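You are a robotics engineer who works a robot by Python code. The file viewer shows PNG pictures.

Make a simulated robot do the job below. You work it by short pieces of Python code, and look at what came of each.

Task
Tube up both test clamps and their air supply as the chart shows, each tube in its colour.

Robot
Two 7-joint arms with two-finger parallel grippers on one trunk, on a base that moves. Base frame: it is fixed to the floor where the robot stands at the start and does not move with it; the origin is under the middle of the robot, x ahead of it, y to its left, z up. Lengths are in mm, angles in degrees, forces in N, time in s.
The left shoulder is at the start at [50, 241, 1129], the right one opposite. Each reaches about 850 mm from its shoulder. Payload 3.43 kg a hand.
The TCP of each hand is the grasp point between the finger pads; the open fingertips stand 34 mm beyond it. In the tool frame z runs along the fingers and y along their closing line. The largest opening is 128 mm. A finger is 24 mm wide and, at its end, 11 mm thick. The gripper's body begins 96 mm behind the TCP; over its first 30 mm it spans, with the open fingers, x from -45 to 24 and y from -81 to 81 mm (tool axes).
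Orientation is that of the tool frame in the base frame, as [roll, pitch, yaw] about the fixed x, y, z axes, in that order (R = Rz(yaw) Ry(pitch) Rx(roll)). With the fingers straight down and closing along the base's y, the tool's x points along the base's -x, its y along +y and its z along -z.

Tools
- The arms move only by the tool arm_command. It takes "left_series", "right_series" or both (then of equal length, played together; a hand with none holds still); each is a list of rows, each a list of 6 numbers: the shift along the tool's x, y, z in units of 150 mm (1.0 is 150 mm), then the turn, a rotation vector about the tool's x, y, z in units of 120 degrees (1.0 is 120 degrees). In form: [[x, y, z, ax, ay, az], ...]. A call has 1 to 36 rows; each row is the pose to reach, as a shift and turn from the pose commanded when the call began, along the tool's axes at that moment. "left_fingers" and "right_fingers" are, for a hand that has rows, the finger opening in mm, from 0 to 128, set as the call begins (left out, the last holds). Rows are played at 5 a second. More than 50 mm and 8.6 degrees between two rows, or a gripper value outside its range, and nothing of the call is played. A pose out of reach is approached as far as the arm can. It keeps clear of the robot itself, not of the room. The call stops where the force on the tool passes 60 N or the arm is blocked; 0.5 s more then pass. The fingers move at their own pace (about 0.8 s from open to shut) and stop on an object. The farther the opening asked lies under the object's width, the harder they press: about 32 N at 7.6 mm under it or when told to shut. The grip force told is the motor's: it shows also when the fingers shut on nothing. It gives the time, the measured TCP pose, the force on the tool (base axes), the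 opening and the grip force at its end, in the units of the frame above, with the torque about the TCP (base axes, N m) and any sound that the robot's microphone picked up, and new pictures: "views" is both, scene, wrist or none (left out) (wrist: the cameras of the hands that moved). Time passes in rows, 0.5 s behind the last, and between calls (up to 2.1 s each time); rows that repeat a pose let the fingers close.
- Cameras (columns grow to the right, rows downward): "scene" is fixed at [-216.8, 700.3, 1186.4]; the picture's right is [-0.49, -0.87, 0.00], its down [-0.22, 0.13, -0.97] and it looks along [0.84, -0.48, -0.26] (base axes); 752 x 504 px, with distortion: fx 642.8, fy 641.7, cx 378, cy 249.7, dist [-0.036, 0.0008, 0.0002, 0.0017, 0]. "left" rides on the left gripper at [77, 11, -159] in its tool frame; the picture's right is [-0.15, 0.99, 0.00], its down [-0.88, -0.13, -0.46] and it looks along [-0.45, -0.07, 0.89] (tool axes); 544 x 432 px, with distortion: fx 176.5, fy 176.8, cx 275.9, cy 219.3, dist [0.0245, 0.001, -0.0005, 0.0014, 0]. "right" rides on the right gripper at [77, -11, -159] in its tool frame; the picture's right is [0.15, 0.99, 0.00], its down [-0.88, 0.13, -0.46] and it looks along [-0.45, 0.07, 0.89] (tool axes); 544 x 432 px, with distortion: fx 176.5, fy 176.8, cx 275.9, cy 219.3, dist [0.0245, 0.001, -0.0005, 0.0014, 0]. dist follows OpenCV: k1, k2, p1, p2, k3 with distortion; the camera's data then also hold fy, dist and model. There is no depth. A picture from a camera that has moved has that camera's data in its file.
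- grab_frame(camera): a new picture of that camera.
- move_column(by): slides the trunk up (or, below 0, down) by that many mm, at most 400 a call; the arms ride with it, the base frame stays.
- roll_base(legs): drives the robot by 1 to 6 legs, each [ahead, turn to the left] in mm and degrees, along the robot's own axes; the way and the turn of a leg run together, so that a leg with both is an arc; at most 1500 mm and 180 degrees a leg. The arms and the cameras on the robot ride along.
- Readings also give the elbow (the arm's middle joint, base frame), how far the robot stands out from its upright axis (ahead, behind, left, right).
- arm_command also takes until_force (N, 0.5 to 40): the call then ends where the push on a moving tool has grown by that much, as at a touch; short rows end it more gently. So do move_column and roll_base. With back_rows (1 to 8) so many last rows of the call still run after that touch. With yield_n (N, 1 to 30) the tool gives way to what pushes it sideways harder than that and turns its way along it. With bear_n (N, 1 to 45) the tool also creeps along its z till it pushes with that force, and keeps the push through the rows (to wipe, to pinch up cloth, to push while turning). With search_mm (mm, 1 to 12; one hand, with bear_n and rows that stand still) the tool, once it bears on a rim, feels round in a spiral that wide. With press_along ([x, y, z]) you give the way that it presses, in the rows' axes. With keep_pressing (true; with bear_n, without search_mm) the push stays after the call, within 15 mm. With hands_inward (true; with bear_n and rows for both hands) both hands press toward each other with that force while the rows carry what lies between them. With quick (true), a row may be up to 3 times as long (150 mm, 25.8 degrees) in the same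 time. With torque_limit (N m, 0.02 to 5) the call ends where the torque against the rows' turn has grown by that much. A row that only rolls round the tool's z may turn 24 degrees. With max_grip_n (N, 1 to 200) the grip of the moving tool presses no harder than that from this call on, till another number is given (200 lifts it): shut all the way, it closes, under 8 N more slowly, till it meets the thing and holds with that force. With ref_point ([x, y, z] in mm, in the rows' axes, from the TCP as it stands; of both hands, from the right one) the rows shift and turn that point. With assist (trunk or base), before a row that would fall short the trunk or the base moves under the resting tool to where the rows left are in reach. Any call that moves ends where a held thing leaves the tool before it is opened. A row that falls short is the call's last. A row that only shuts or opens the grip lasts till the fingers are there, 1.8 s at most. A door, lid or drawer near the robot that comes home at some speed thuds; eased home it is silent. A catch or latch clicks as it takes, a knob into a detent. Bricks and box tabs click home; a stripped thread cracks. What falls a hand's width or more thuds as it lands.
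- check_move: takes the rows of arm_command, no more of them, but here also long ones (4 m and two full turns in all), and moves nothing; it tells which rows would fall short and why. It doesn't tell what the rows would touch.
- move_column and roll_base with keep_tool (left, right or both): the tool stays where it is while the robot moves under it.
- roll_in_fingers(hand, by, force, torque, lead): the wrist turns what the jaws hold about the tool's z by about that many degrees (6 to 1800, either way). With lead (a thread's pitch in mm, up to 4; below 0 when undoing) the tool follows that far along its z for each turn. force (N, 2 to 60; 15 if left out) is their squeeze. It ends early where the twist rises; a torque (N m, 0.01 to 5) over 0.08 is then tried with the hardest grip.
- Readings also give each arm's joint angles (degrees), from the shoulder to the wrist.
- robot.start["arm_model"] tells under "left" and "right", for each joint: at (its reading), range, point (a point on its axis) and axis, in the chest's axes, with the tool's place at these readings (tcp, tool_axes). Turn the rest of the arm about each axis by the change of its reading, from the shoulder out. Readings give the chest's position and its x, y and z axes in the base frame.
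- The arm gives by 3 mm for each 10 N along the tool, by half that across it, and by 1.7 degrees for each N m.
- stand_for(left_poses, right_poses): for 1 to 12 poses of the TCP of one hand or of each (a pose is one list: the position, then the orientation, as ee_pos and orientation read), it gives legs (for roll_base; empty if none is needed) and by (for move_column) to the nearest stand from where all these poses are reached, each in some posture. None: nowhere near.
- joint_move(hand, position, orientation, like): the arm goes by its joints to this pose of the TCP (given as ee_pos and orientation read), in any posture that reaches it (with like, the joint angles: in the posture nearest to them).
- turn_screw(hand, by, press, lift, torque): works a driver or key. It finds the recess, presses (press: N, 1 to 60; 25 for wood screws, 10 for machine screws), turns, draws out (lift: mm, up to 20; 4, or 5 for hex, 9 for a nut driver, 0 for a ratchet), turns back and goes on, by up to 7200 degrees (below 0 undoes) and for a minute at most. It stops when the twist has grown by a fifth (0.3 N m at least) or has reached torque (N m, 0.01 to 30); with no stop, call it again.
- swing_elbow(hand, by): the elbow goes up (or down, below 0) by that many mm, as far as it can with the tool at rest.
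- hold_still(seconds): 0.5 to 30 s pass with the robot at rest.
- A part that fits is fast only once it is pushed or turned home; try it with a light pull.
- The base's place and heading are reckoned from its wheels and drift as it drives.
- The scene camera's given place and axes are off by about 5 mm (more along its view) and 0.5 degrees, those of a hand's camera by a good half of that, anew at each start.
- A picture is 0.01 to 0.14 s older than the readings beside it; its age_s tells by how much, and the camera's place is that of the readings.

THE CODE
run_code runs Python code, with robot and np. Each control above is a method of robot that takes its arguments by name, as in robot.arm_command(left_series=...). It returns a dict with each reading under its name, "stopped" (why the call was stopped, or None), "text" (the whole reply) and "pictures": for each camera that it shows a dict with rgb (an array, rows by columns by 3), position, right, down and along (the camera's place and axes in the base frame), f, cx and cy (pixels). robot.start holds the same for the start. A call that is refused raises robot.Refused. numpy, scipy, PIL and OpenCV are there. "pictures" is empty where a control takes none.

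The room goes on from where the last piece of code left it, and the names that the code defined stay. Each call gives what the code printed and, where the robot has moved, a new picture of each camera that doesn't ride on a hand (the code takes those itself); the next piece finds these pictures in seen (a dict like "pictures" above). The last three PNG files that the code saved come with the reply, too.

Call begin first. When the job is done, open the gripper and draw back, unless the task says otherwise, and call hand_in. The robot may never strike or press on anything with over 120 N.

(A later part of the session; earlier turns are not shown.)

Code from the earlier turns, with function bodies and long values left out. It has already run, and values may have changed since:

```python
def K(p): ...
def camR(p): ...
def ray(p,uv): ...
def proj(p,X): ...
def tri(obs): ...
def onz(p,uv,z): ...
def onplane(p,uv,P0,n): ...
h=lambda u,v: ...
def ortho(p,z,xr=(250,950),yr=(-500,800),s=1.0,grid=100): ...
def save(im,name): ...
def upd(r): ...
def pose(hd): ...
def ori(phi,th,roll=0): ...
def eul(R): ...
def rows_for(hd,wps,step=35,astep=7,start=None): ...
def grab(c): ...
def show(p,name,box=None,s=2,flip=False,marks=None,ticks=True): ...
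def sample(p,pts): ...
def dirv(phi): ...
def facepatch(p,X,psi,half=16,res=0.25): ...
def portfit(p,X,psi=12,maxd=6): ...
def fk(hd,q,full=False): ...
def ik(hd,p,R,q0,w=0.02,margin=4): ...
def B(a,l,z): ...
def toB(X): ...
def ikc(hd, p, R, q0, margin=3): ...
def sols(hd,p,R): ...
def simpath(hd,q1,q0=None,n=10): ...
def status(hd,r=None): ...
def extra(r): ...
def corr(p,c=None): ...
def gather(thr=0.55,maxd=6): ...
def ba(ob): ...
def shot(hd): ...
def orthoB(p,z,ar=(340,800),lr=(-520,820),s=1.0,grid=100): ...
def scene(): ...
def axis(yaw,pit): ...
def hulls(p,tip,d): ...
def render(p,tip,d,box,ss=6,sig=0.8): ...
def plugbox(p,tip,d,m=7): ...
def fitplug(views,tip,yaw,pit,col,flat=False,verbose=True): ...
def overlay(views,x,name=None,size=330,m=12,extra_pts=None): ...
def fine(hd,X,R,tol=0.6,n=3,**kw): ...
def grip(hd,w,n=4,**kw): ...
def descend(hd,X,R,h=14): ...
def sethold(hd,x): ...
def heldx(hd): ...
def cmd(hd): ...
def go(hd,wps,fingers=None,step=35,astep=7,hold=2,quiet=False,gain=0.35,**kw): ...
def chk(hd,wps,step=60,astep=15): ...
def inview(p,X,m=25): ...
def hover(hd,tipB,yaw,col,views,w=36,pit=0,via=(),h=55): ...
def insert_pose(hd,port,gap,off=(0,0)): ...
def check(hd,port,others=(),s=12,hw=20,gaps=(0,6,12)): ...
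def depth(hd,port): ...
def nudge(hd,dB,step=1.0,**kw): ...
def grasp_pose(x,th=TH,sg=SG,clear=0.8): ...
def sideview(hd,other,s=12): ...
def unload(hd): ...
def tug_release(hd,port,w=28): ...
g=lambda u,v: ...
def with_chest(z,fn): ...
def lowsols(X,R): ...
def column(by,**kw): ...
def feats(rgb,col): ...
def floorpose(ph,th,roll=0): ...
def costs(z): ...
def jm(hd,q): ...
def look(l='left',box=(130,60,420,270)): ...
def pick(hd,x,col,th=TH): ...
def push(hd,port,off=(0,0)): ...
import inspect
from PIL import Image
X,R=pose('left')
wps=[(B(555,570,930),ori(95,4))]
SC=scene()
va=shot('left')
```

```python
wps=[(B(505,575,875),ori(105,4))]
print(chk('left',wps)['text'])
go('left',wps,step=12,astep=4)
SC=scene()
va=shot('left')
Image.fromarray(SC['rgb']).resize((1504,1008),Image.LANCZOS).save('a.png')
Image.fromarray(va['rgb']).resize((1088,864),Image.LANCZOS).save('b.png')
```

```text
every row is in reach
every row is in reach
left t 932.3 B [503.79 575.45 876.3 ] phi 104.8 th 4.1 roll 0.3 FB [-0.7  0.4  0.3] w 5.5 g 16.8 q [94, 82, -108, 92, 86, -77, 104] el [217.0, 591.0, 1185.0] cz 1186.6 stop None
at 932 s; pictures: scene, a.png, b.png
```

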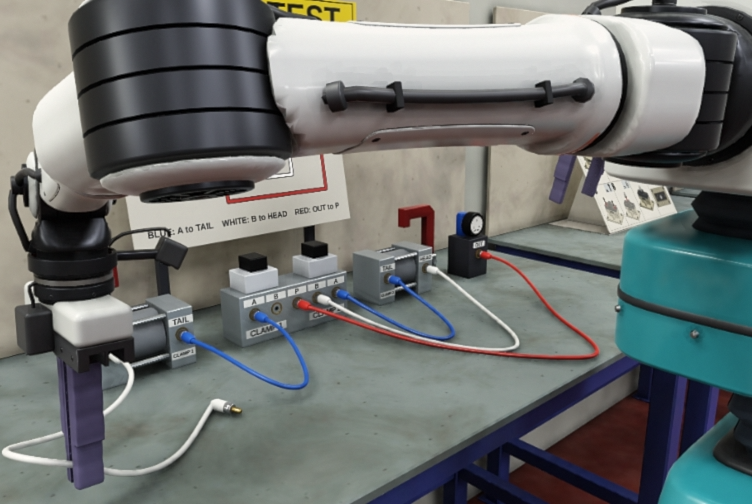

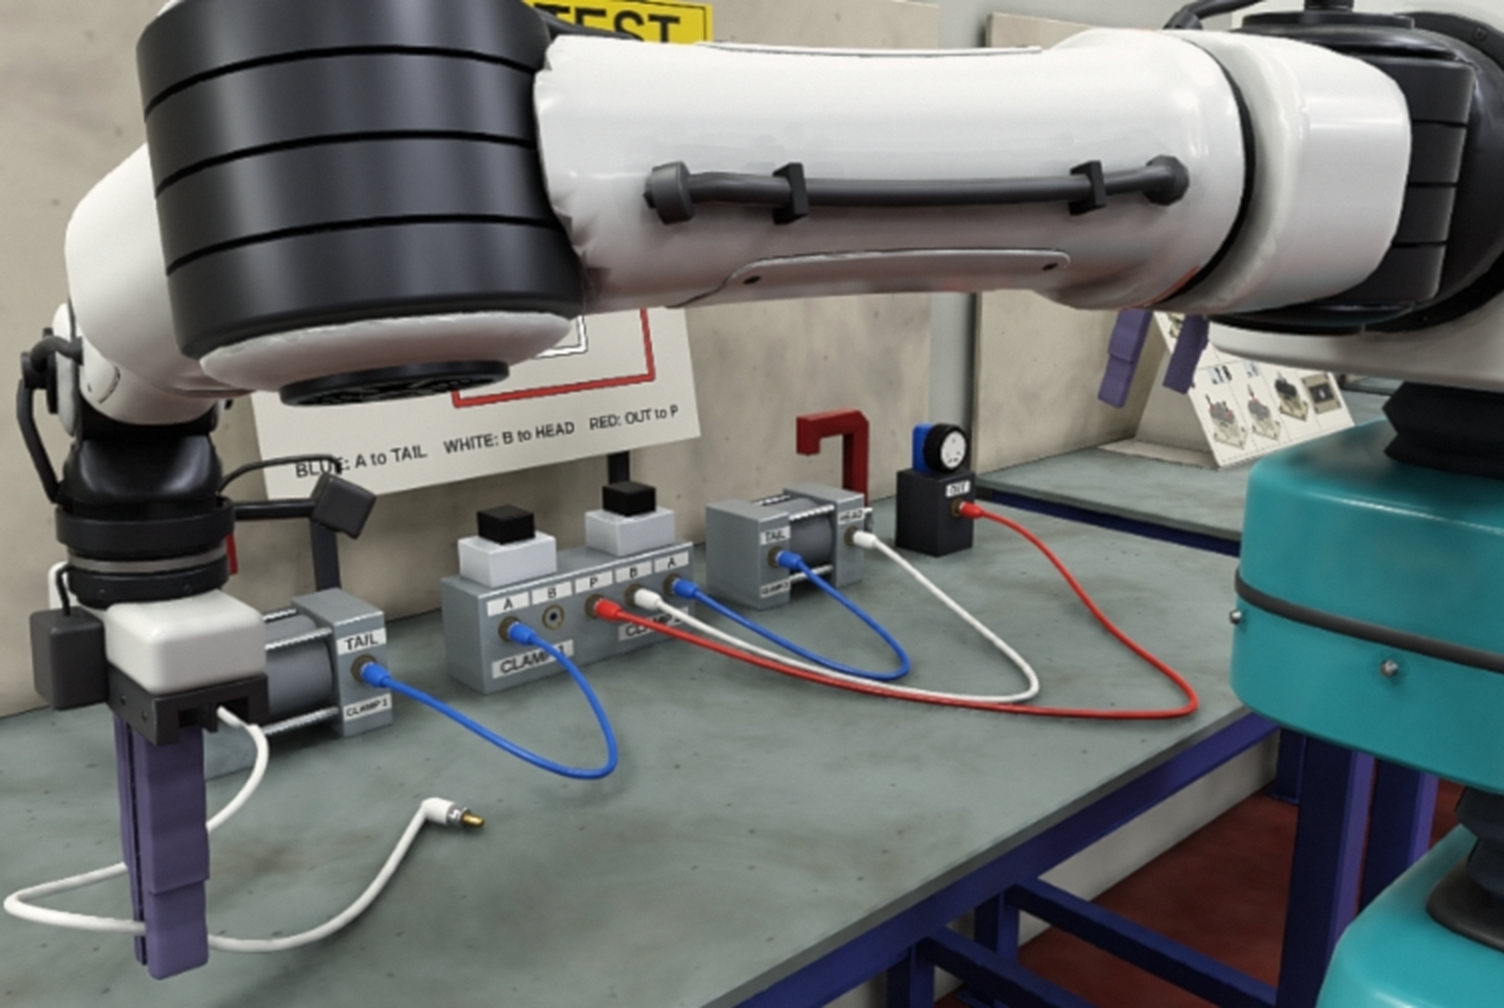

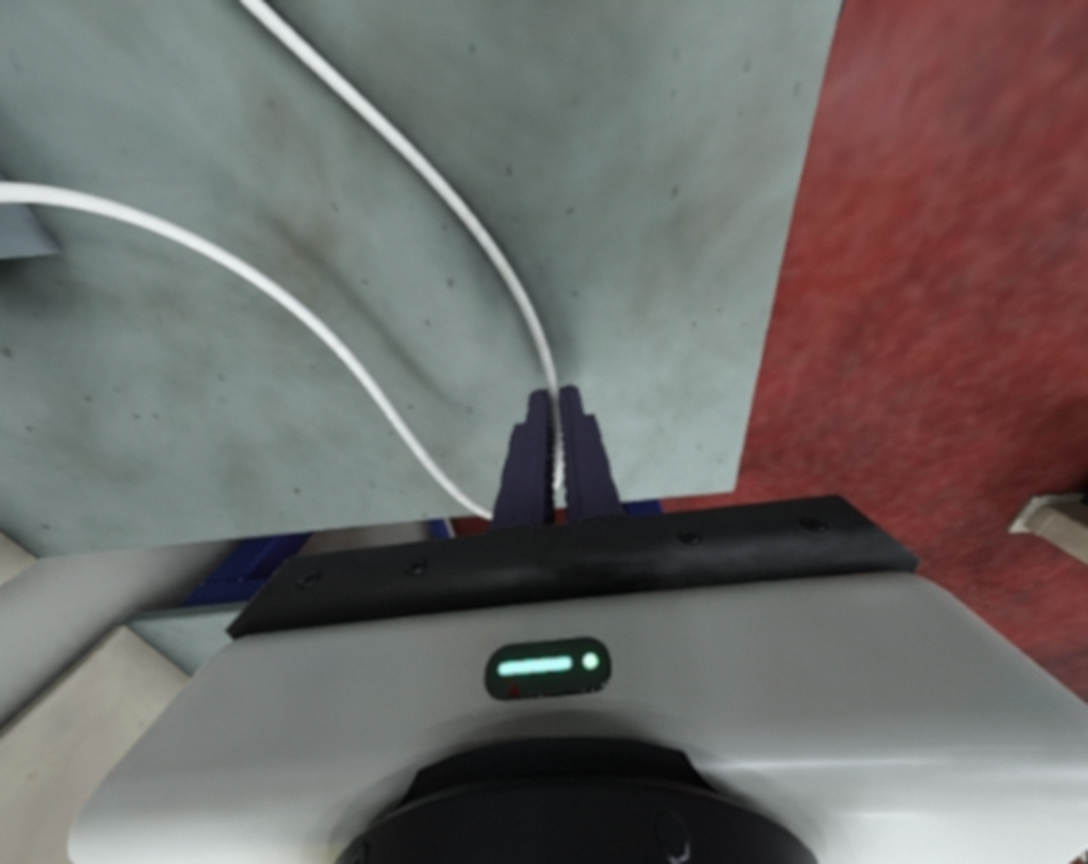

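```python
wps=[(B(490,560,850),ori(105,4))]
go('left',wps,step=10,astep=4)
go('left',[(B(490,560,837.5),ori(105,4))],step=4,until_force=5)
grip('left',14,n=6)
SC=scene()
va=shot('left')
Image.fromarray(SC['rgb']).resize((1504,1008),Image.LANCZOS).save('a.png')
Image.fromarray(va['rgb']).resize((1088,864),Image.LANCZOS).save('b.png')
```

```text
left t 933.6 B [489.07 560.46 850.  ] phi 104.8 th 4.0 roll 0.3 FB [0.1 0.8 0. ] w 5.5 g 16.8 q [90, 83, -109, 96, 84, -73, 107] el [209.0, 593.0, 1180.0] cz 1186.6 stop None
left t 935.0 B [491.91 558.99 838.6 ] phi 104.8 th 4.0 roll 0.3 FB [-0.8  0.3  0.5] w 5.5 g 16.8 q [89, 82, -109, 95, 84, -71, 108] el [219.0, 591.0, 1179.0] cz 1186.6 stop None
left t 936.8 B [491.91 558.99 838.3 ] phi 105.4 th 4.0 roll 0.3 FB [0.1 0.4 0.3] w 13.5 g 0.2 q [89, 82, -109, 95, 84, -71, 108] el [219.0, 591.0, 1179.0] cz 1186.6 stop None
at 937 s; pictures: scene, a.png, b.png
```

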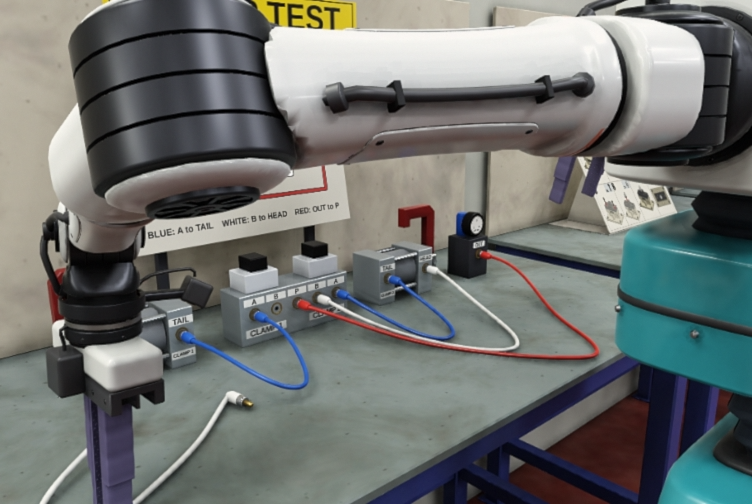

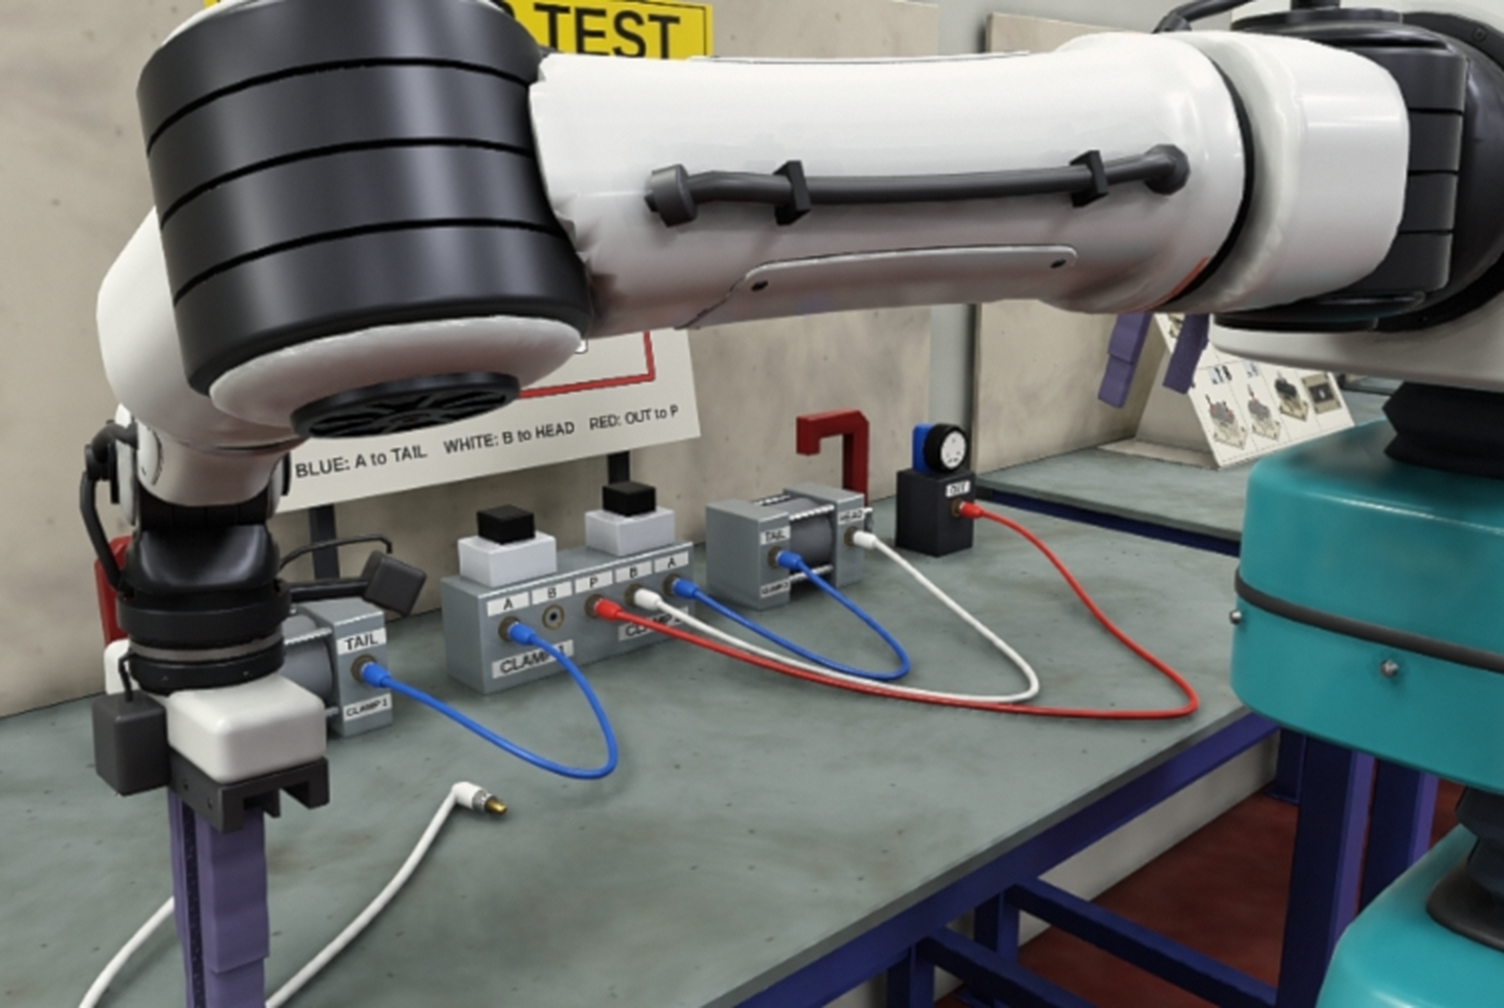

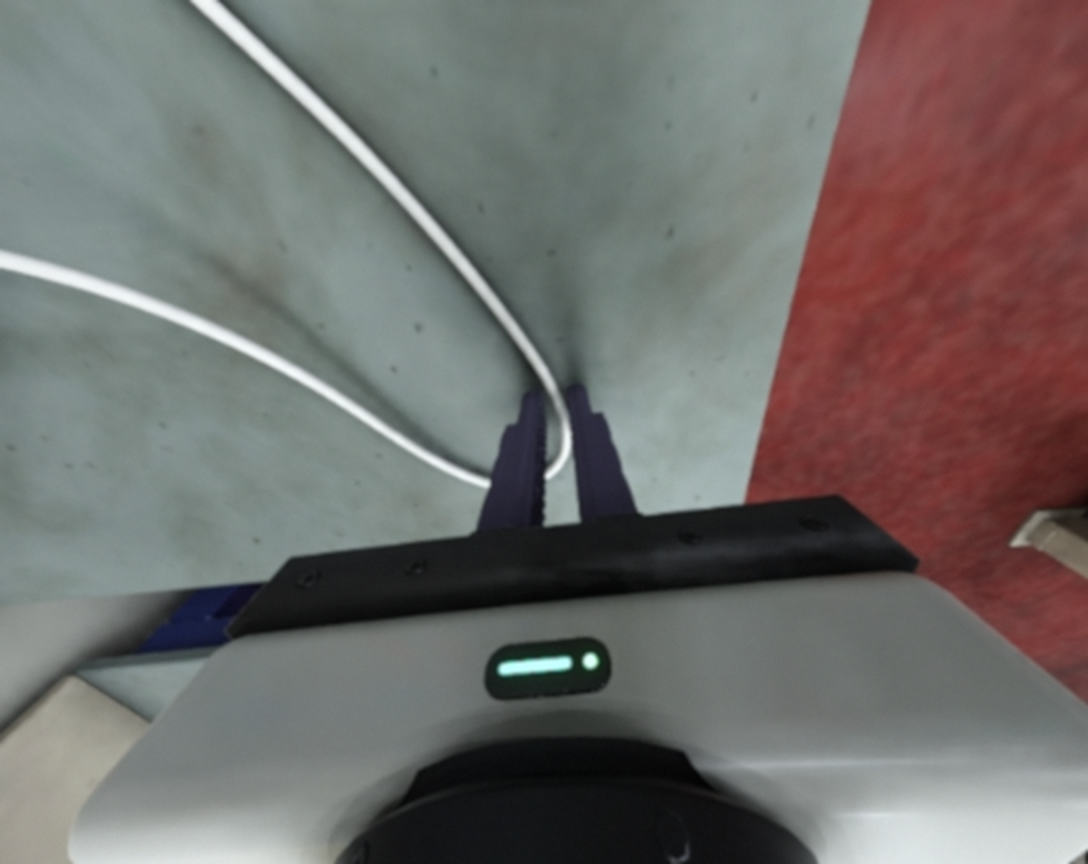

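```python
grip('left',26,n=5)
grip('left',44,n=6)
SC=scene()
va=shot('left')
Image.fromarray(SC['rgb']).resize((1504,1008),Image.LANCZOS).save('a.png')
Image.fromarray(va['rgb']).resize((1088,864),Image.LANCZOS).save('b.png')
```

```text
left t 938.4 B [491.91 558.99 838.3 ] phi 105.4 th 4.0 roll 0.3 FB [1.2 0.2 0. ] w 26.6 g 0.0 q [89, 82, -109, 95, 84, -71, 108] el [219.0, 591.0, 1179.0] cz 1186.6 stop None
left t 940.2 B [491.91 558.99 838.3 ] phi 105.4 th 4.0 roll 0.3 FB [-0.2  0.1  0.3] w 44.5 g 0.0 q [89, 82, -109, 95, 84, -71, 108] el [219.0, 591.0, 1179.0] cz 1186.6 stop None
at 940 s; pictures: scene, a.png, b.png
```

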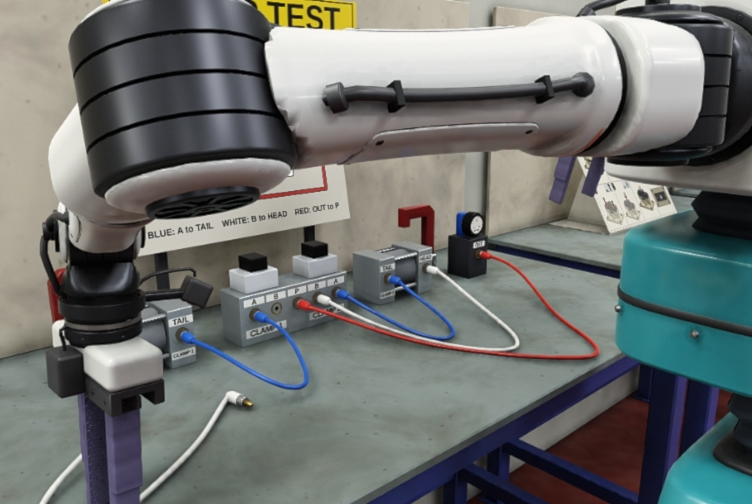

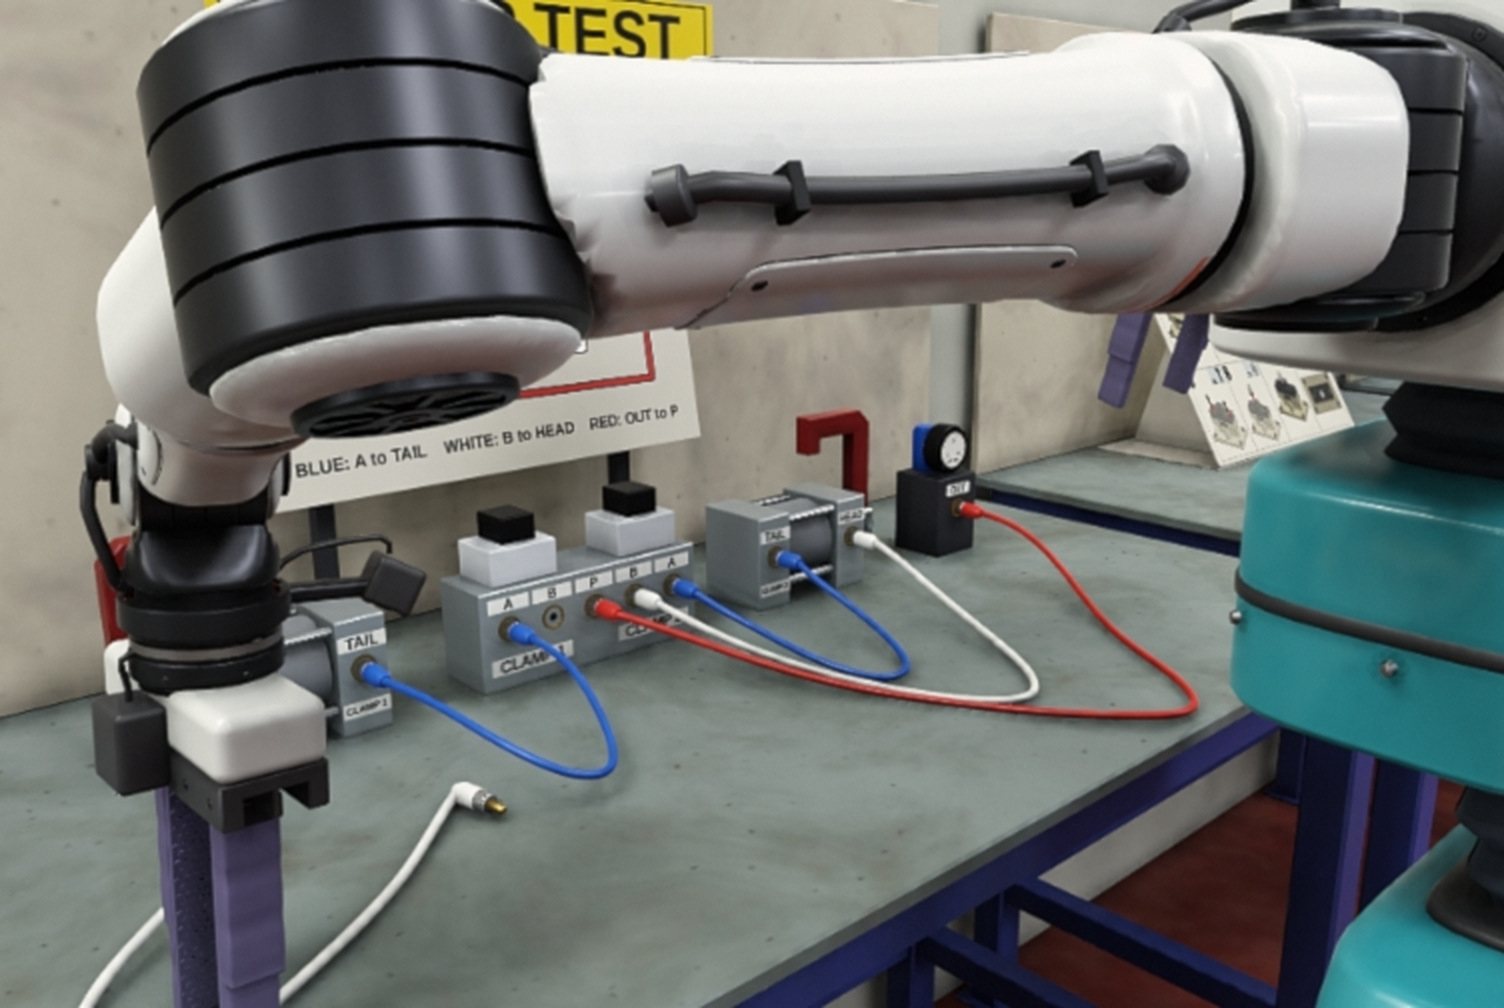

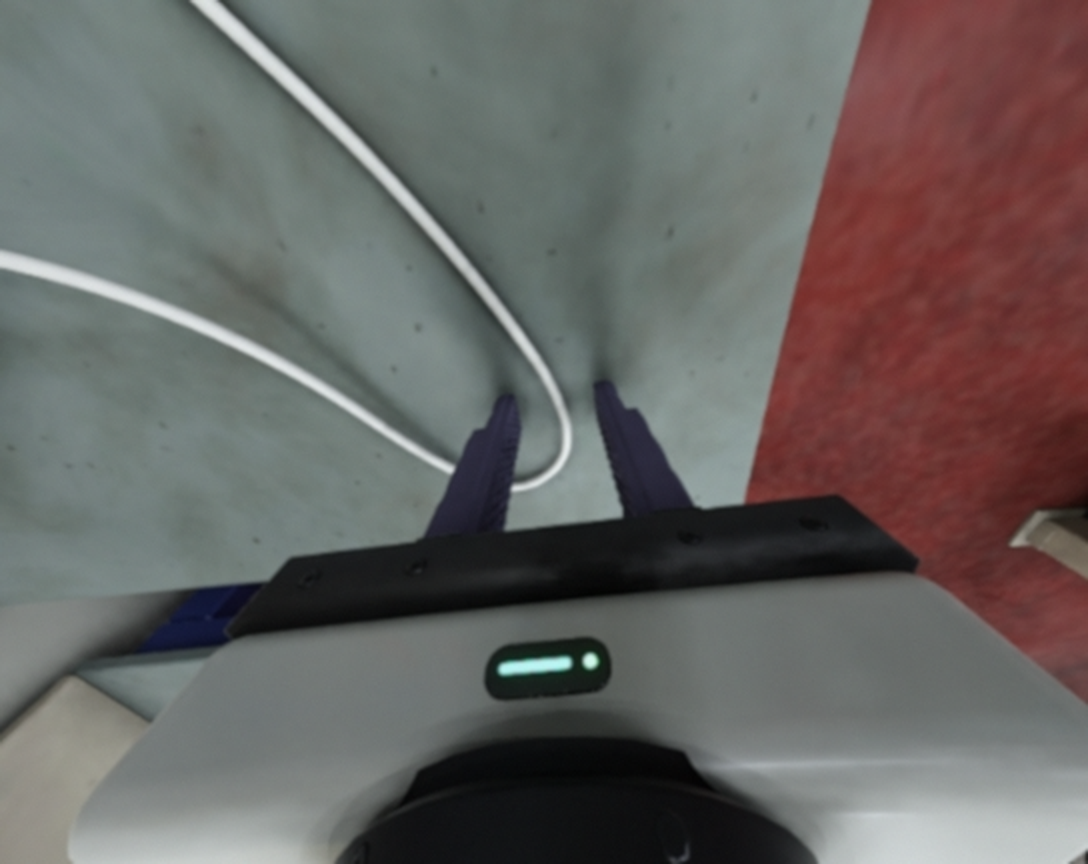

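```python
go('left',[(B(490,560,930),ori(105,4))],step=20,max_grip_n=200)
wps=[(B(520,440,980),ori(20,10))]
print(chk('left',wps)['text'])
go('left',wps)
SC=scene()
va=shot('left')
save(orthoB(va,807,(440,760),(240,660),2.0,50),'b.png')
save(orthoB(SC,807,(440,760),(240,660),2.0,50),'a.png')
```

```text
left t 941.7 B [490.34 558.42 929.7 ] phi 105.5 th 4.1 roll 0.0 FB [ 0.3 -0.1  0.4] w 44.5 g 0.0 q [96, 86, -100, 99, 86, -87, 107] el [194.0, 594.0, 1187.0] cz 1186.6 stop None
every row is in reach
every row is in reach
left t 944.9 B [519.4  439.84 980.5 ] phi 19.9 th 10.2 roll 0.2 FB [-0.1 -0.6 -0.6] w 44.5 g 0.1 q [96, 80, -92, 115, 86, -86, 42] el [221.0, 588.0, 1193.0] cz 1186.6 stop None
at 945 s; pictures: scene, b.png, a.png
```

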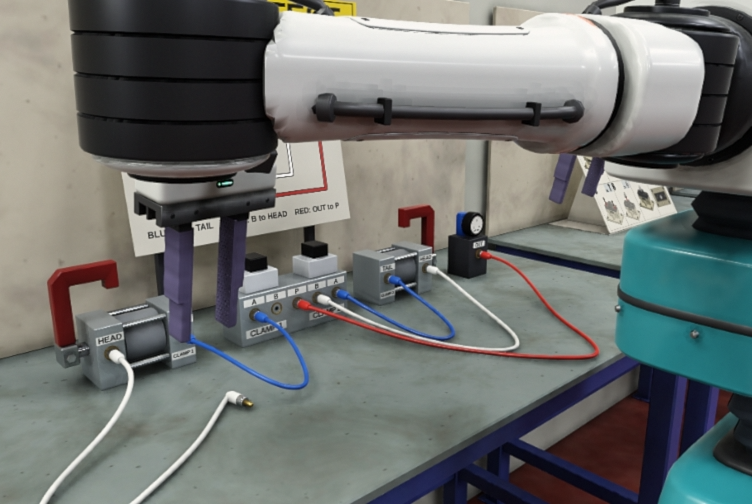

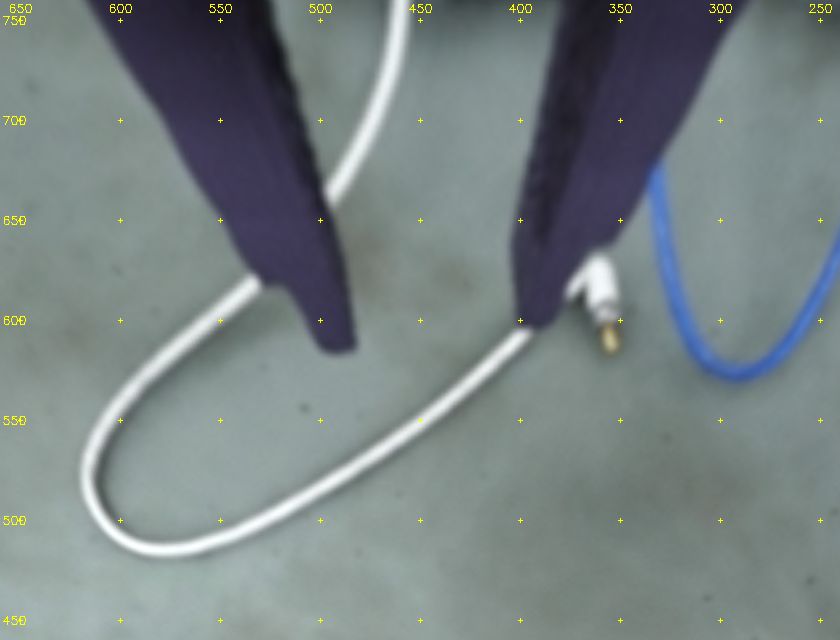

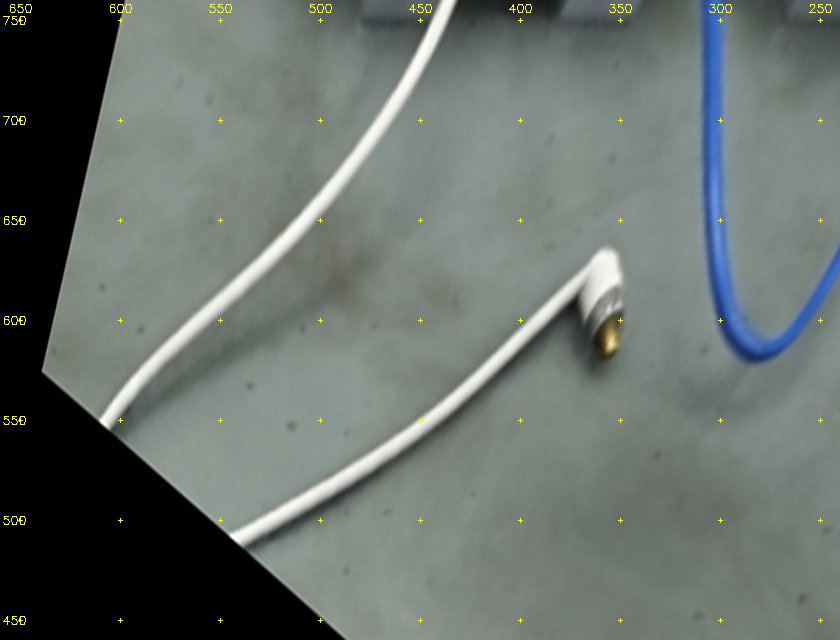

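```python
Rp=ori(-36,4)
wps=[(B(578,416,900),Rp)]
print(chk('left',wps)['text'])
go('left',wps,fingers=32)
va=shot('left')
save(orthoB(va,803,(500,680),(320,520),4.0,20),'b.png')
Image.fromarray(va['rgb']).resize((1088,864),Image.LANCZOS).save('a.png')
```

```text
every row is in reach
every row is in reach
left t 947.4 B [578.63 415.81 899.6 ] phi -36.0 th 4.4 roll 0.0 FB [-0.  -0.9 -0.7] w 32.4 g 0.1 q [86, 65, -93, 95, 89, -79, -19] el [302.0, 561.0, 1173.0] cz 1186.6 stop None
at 947 s; pictures: scene, b.png, a.png
```

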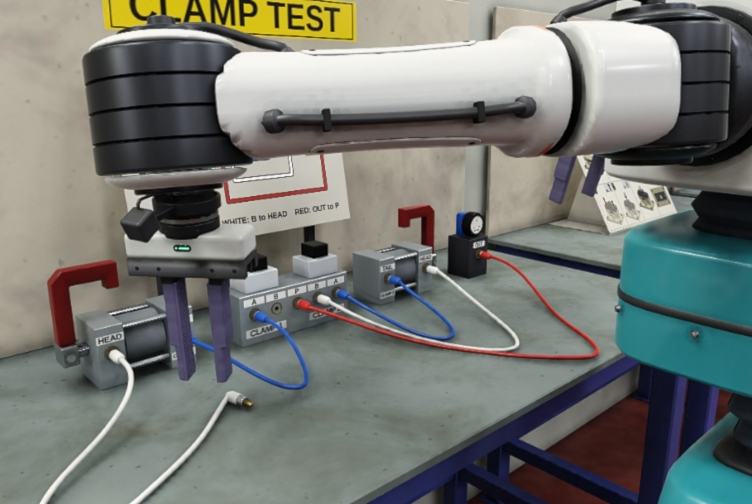

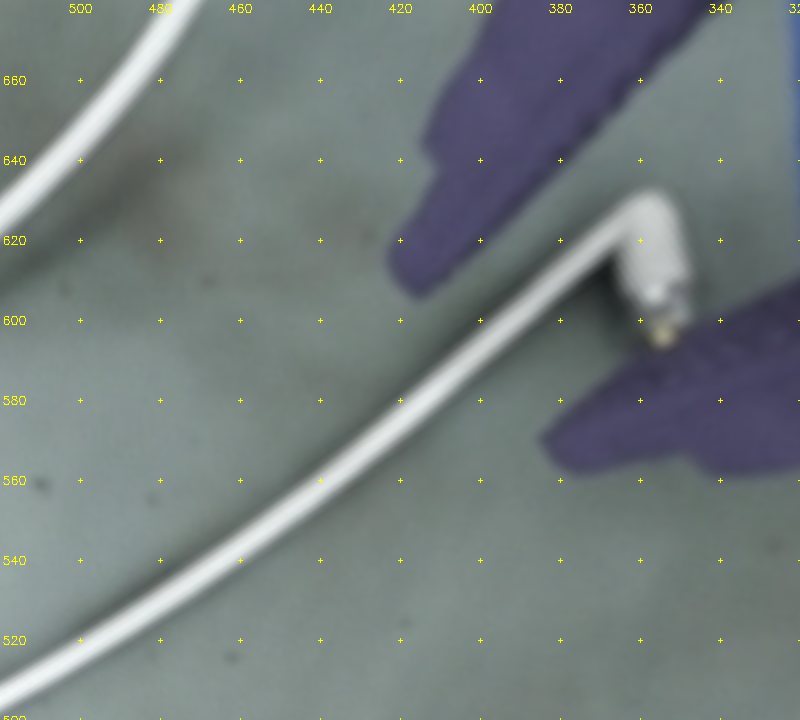

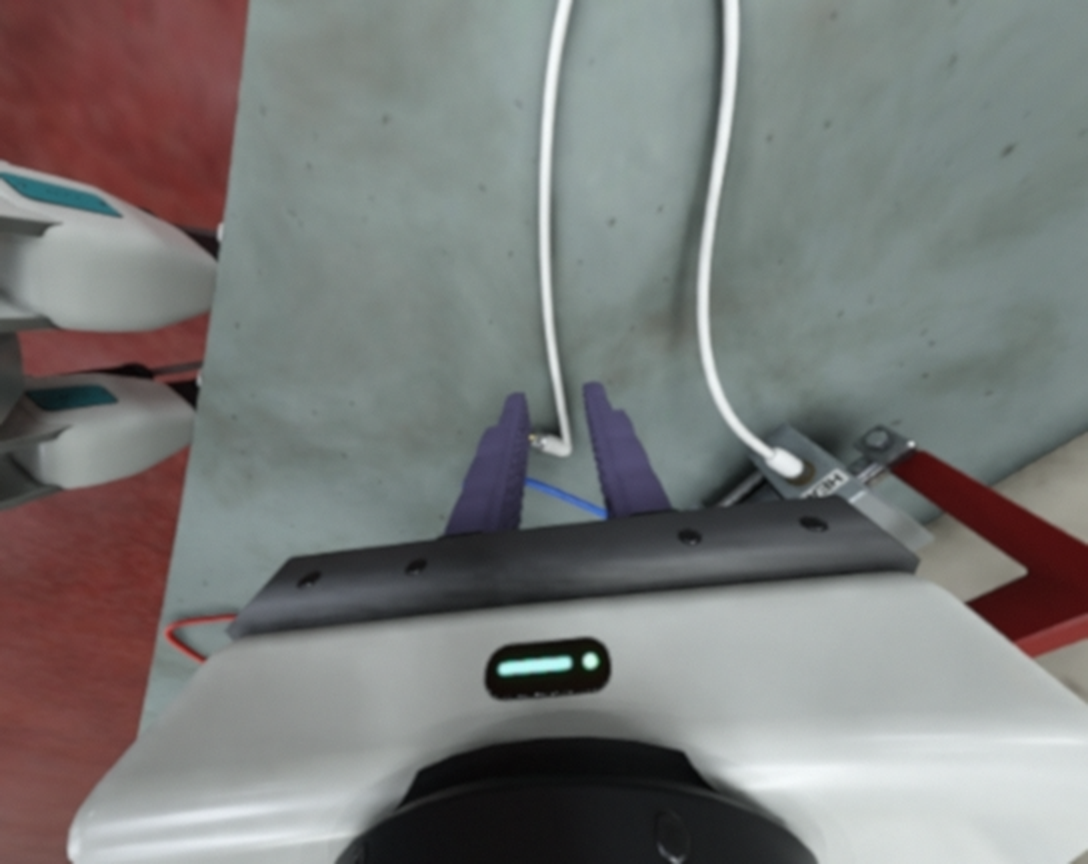

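```python
go('left',[(B(580,416,850),Rp)],step=15)
go('left',[(B(580,416,835.6),Rp)],step=4,until_force=5)
grip('left',0,n=8,max_grip_n=16)
nudge('left',(0,0,8),step=3)
go('left',[(B(560,462,846),ori(-48,4))],step=6,astep=2)
SC=scene()
va=shot('left')
save(orthoB(SC,807,(440,760),(240,660),2.0,50),'b.png')
Image.fromarray(va['rgb']).resize((1088,864),Image.LANCZOS).save('a.png')
```

```text
left t 948.7 B [578.96 416.35 848.8 ] phi -35.9 th 4.3 roll 0.0 FB [-0.2 -0.1  0.7] w 32.4 g 0.0 q [80, 63, -95, 92, 86, -72, -19] el [304.0, 558.0, 1157.0] cz 1186.6 stop None
left t 950.1 B [579.51 415.61 835.4 ] phi -35.9 th 3.8 roll 0.0 FB [ 0.5 -0.3  0.7] w 32.4 g 0.1 q [78, 62, -95, 91, 86, -71, -20] el [311.0, 552.0, 1149.0] cz 1186.6 stop None
left t 953.3 B [579.49 415.52 835.4 ] phi -35.9 th 3.8 roll 0.0 FB [0.4 0.2 1.1] w 5.7 g 17.6 q [78, 62, -95, 91, 85, -71, -19] el [311.0, 552.0, 1149.0] cz 1186.6 stop None
left t 954.6 B [579.56 415.81 844.5 ] phi -35.9 th 3.8 roll 0.0 FB [ 0.4  0.2 -0.2] w 5.7 g 16.6 q [79, 63, -94, 91, 86, -72, -19] el [307.0, 556.0, 1156.0] cz 1186.6 stop None
left t 956.9 B [559.98 462.46 846.2 ] phi -47.9 th 4.0 roll 0.1 FB [-0.4 -0.4  0.1] w 5.7 g 17.2 q [78, 69, -93, 91, 88, -72, -39] el [276.0, 570.0, 1161.0] cz 1186.6 stop None
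at 957 s; pictures: scene, b.png, a.png
```

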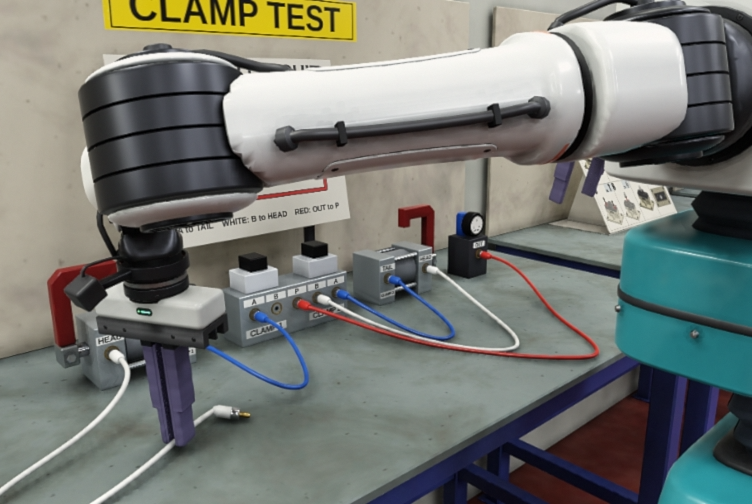

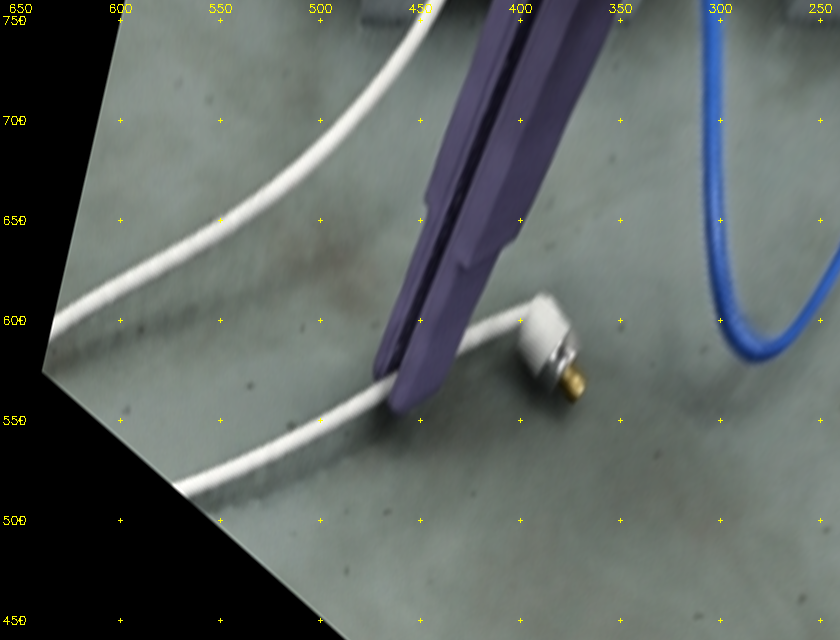

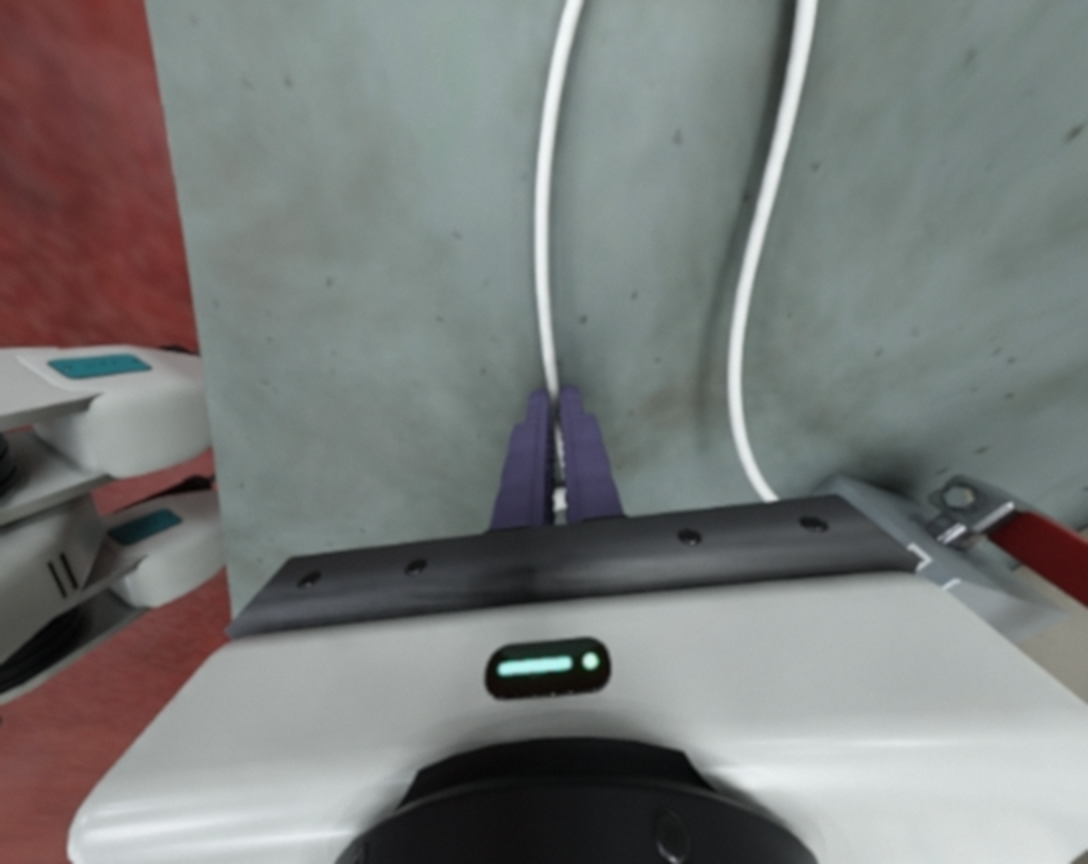

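```python
go('left',[(B(558,468,838),ori(-48,4))],step=3,astep=2)
go('left',[(B(535,472,838),ori(-58,4))],step=4,astep=1.5)
SC=scene()
va=shot('left')
save(orthoB(SC,807,(440,760),(240,660),2.0,50),'b.png')
Image.fromarray(va['rgb']).resize((1088,864),Image.LANCZOS).save('a.png')
```

```text
left t 958.2 B [559.44 468.63 838.6 ] phi -48.0 th 4.0 roll 0.1 FB [ 0.2  0.4 -0.9] w 5.7 g 16.4 q [77, 69, -94, 90, 88, -71, -40] el [276.0, 571.0, 1157.0] cz 1186.6 stop None
left t 960.1 B [534.79 472.53 836.  ] phi -58.1 th 4.4 roll -0.1 FB [-0.1  0.4 -0.2] w 5.7 g 16.3 q [76, 73, -93, 94, 88, -71, -50] el [257.0, 579.0, 1161.0] cz 1186.6 stop None
at 960 s; pictures: scene, b.png, a.png
```

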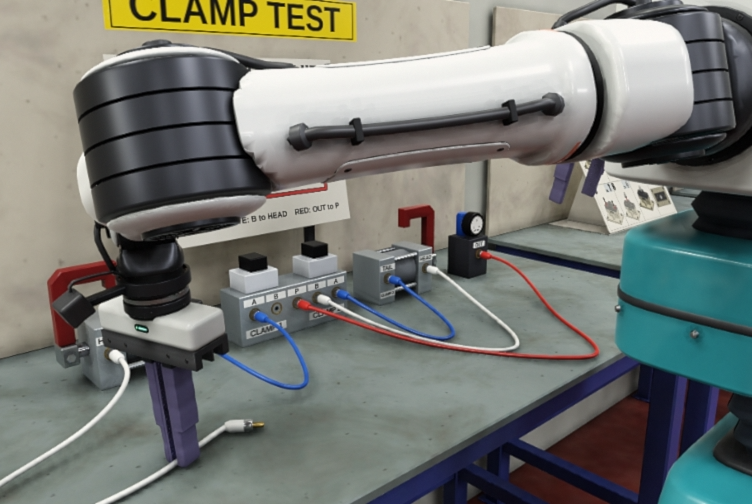

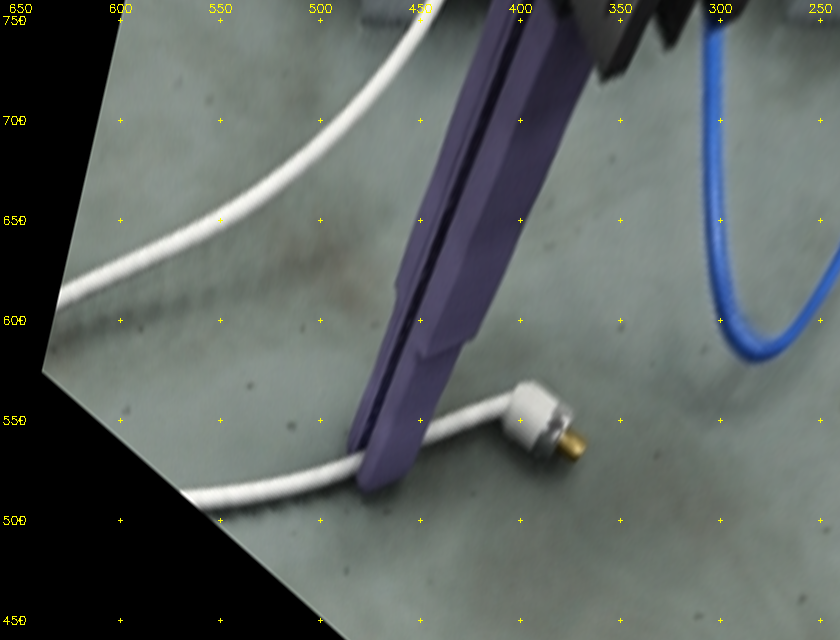

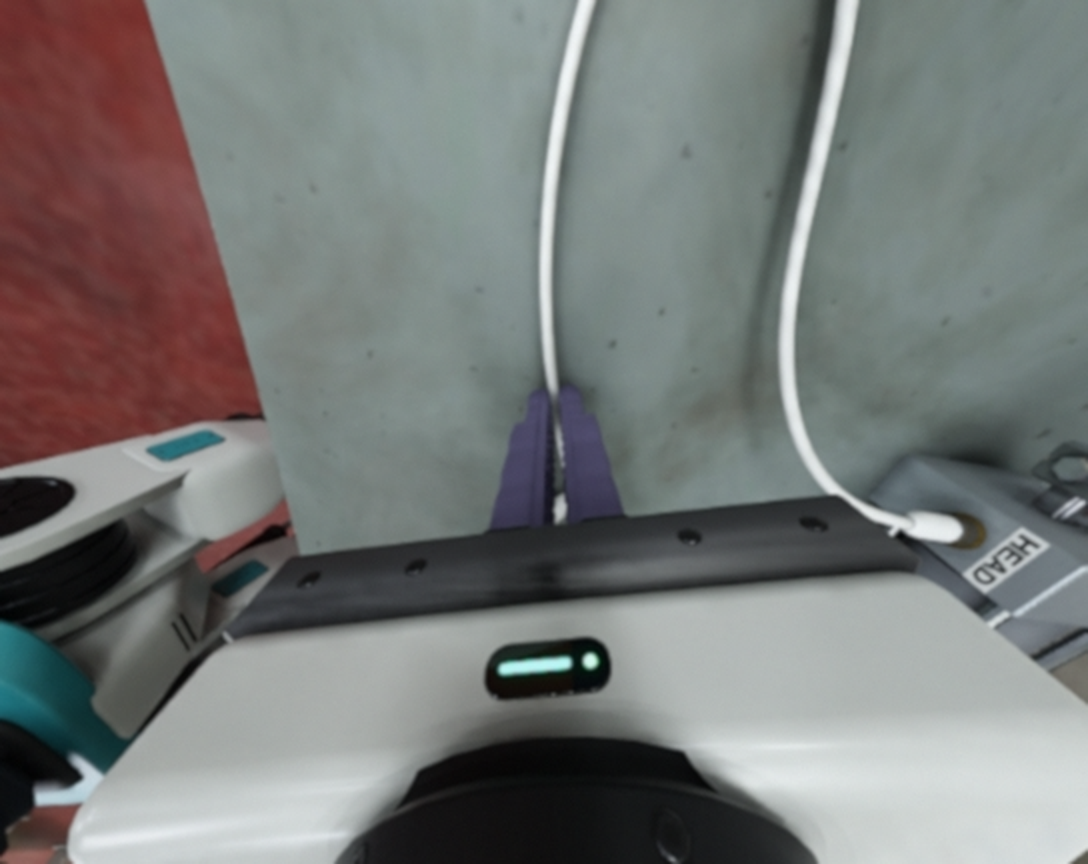

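```python
grip('left',12,n=6)
grip('left',30,n=5,max_grip_n=200)
go('left',[(B(535,472,900),ori(-58,4))],step=15)
go('left',[(B(560,440,950),ori(-90,10))],fingers=70)
SC=scene()
va=shot('left')
save(orthoB(SC,807,(440,760),(240,660),2.0,50),'a.png')
save(orthoB(va,807,(480,640),(300,500),4.0,20),'b.png')
```

```text
left t 962.2 B [534.78 472.02 836.  ] phi -58.1 th 4.4 roll -0.1 FB [-0.8  0.1 -0.5] w 12.7 g 0.1 q [76, 73, -93, 94, 88, -71, -50] el [257.0, 579.0, 1161.0] cz 1186.6 stop None
left t 963.8 B [534.78 472.02 836.  ] phi -58.1 th 4.4 roll -0.1 FB [ 1.2  0.6 -0.1] w 29.5 g 0.1 q [76, 73, -93, 94, 88, -71, -50] el [257.0, 579.0, 1161.0] cz 1186.6 stop None
left t 965.4 B [534.74 471.42 900.4 ] phi -58.2 th 3.9 roll -0.1 FB [-0.5 -0.6  0. ] w 29.5 g 0.0 q [81, 75, -89, 97, 90, -81, -49] el [248.0, 582.0, 1172.0] cz 1186.6 stop None
left t 966.9 B [561.27 438.98 950.1 ] phi -90.0 th 9.8 roll -0.1 FB [-0.5 -0.5  0.5] w 69.6 g 0.1 q [84, 68, -84, 90, 98, -90, -82] el [285.0, 567.0, 1174.0] cz 1186.6 stop None
at 967 s; pictures: scene, a.png, b.png
```

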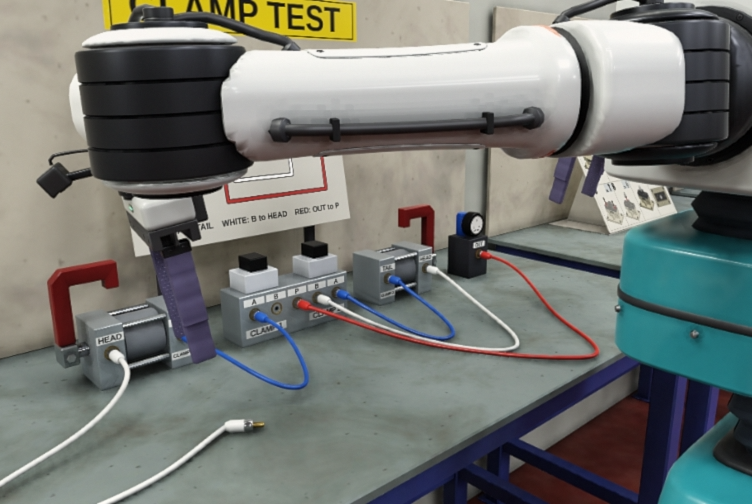

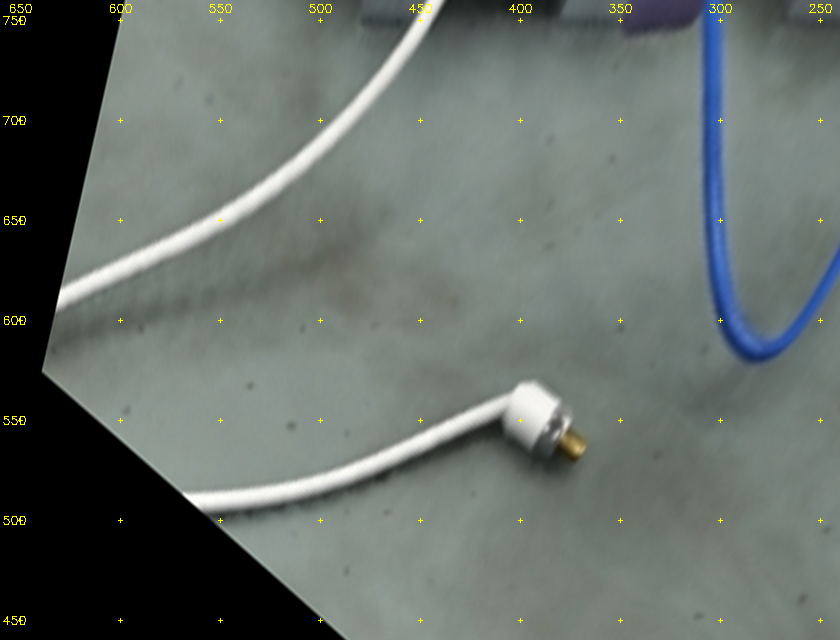

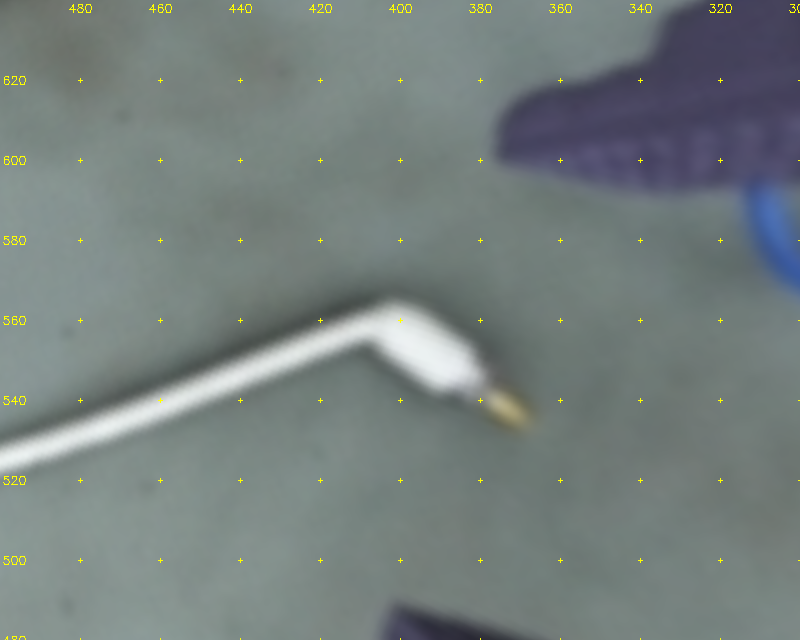

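```python
x=hover('left',(534,368,807),-114,'white',[va,SC],w=36)
print(x)
```

```text
white tipB [534.17 367.74 806.61] yaw -111.9 pitch -2.0 z of body 807.7
left t 968.2 B [555.48 396.7  890.8 ] phi -112.0 th 12.6 roll -0.1 FB [-0.5  0.3 -0.9] w 36.5 g 0.2 q [78, 62, -85, 88, 97, -86, -100] el [308.0, 552.0, 1153.0] cz 1186.6 stop None
white tipB [534.01 368.04 806.71] yaw -111.2 pitch -2.5 z of body 808.1
[ 438.37  477.96  806.71 -111.24   -2.5 ]
at 968 s; pictures: scene, a.png
```

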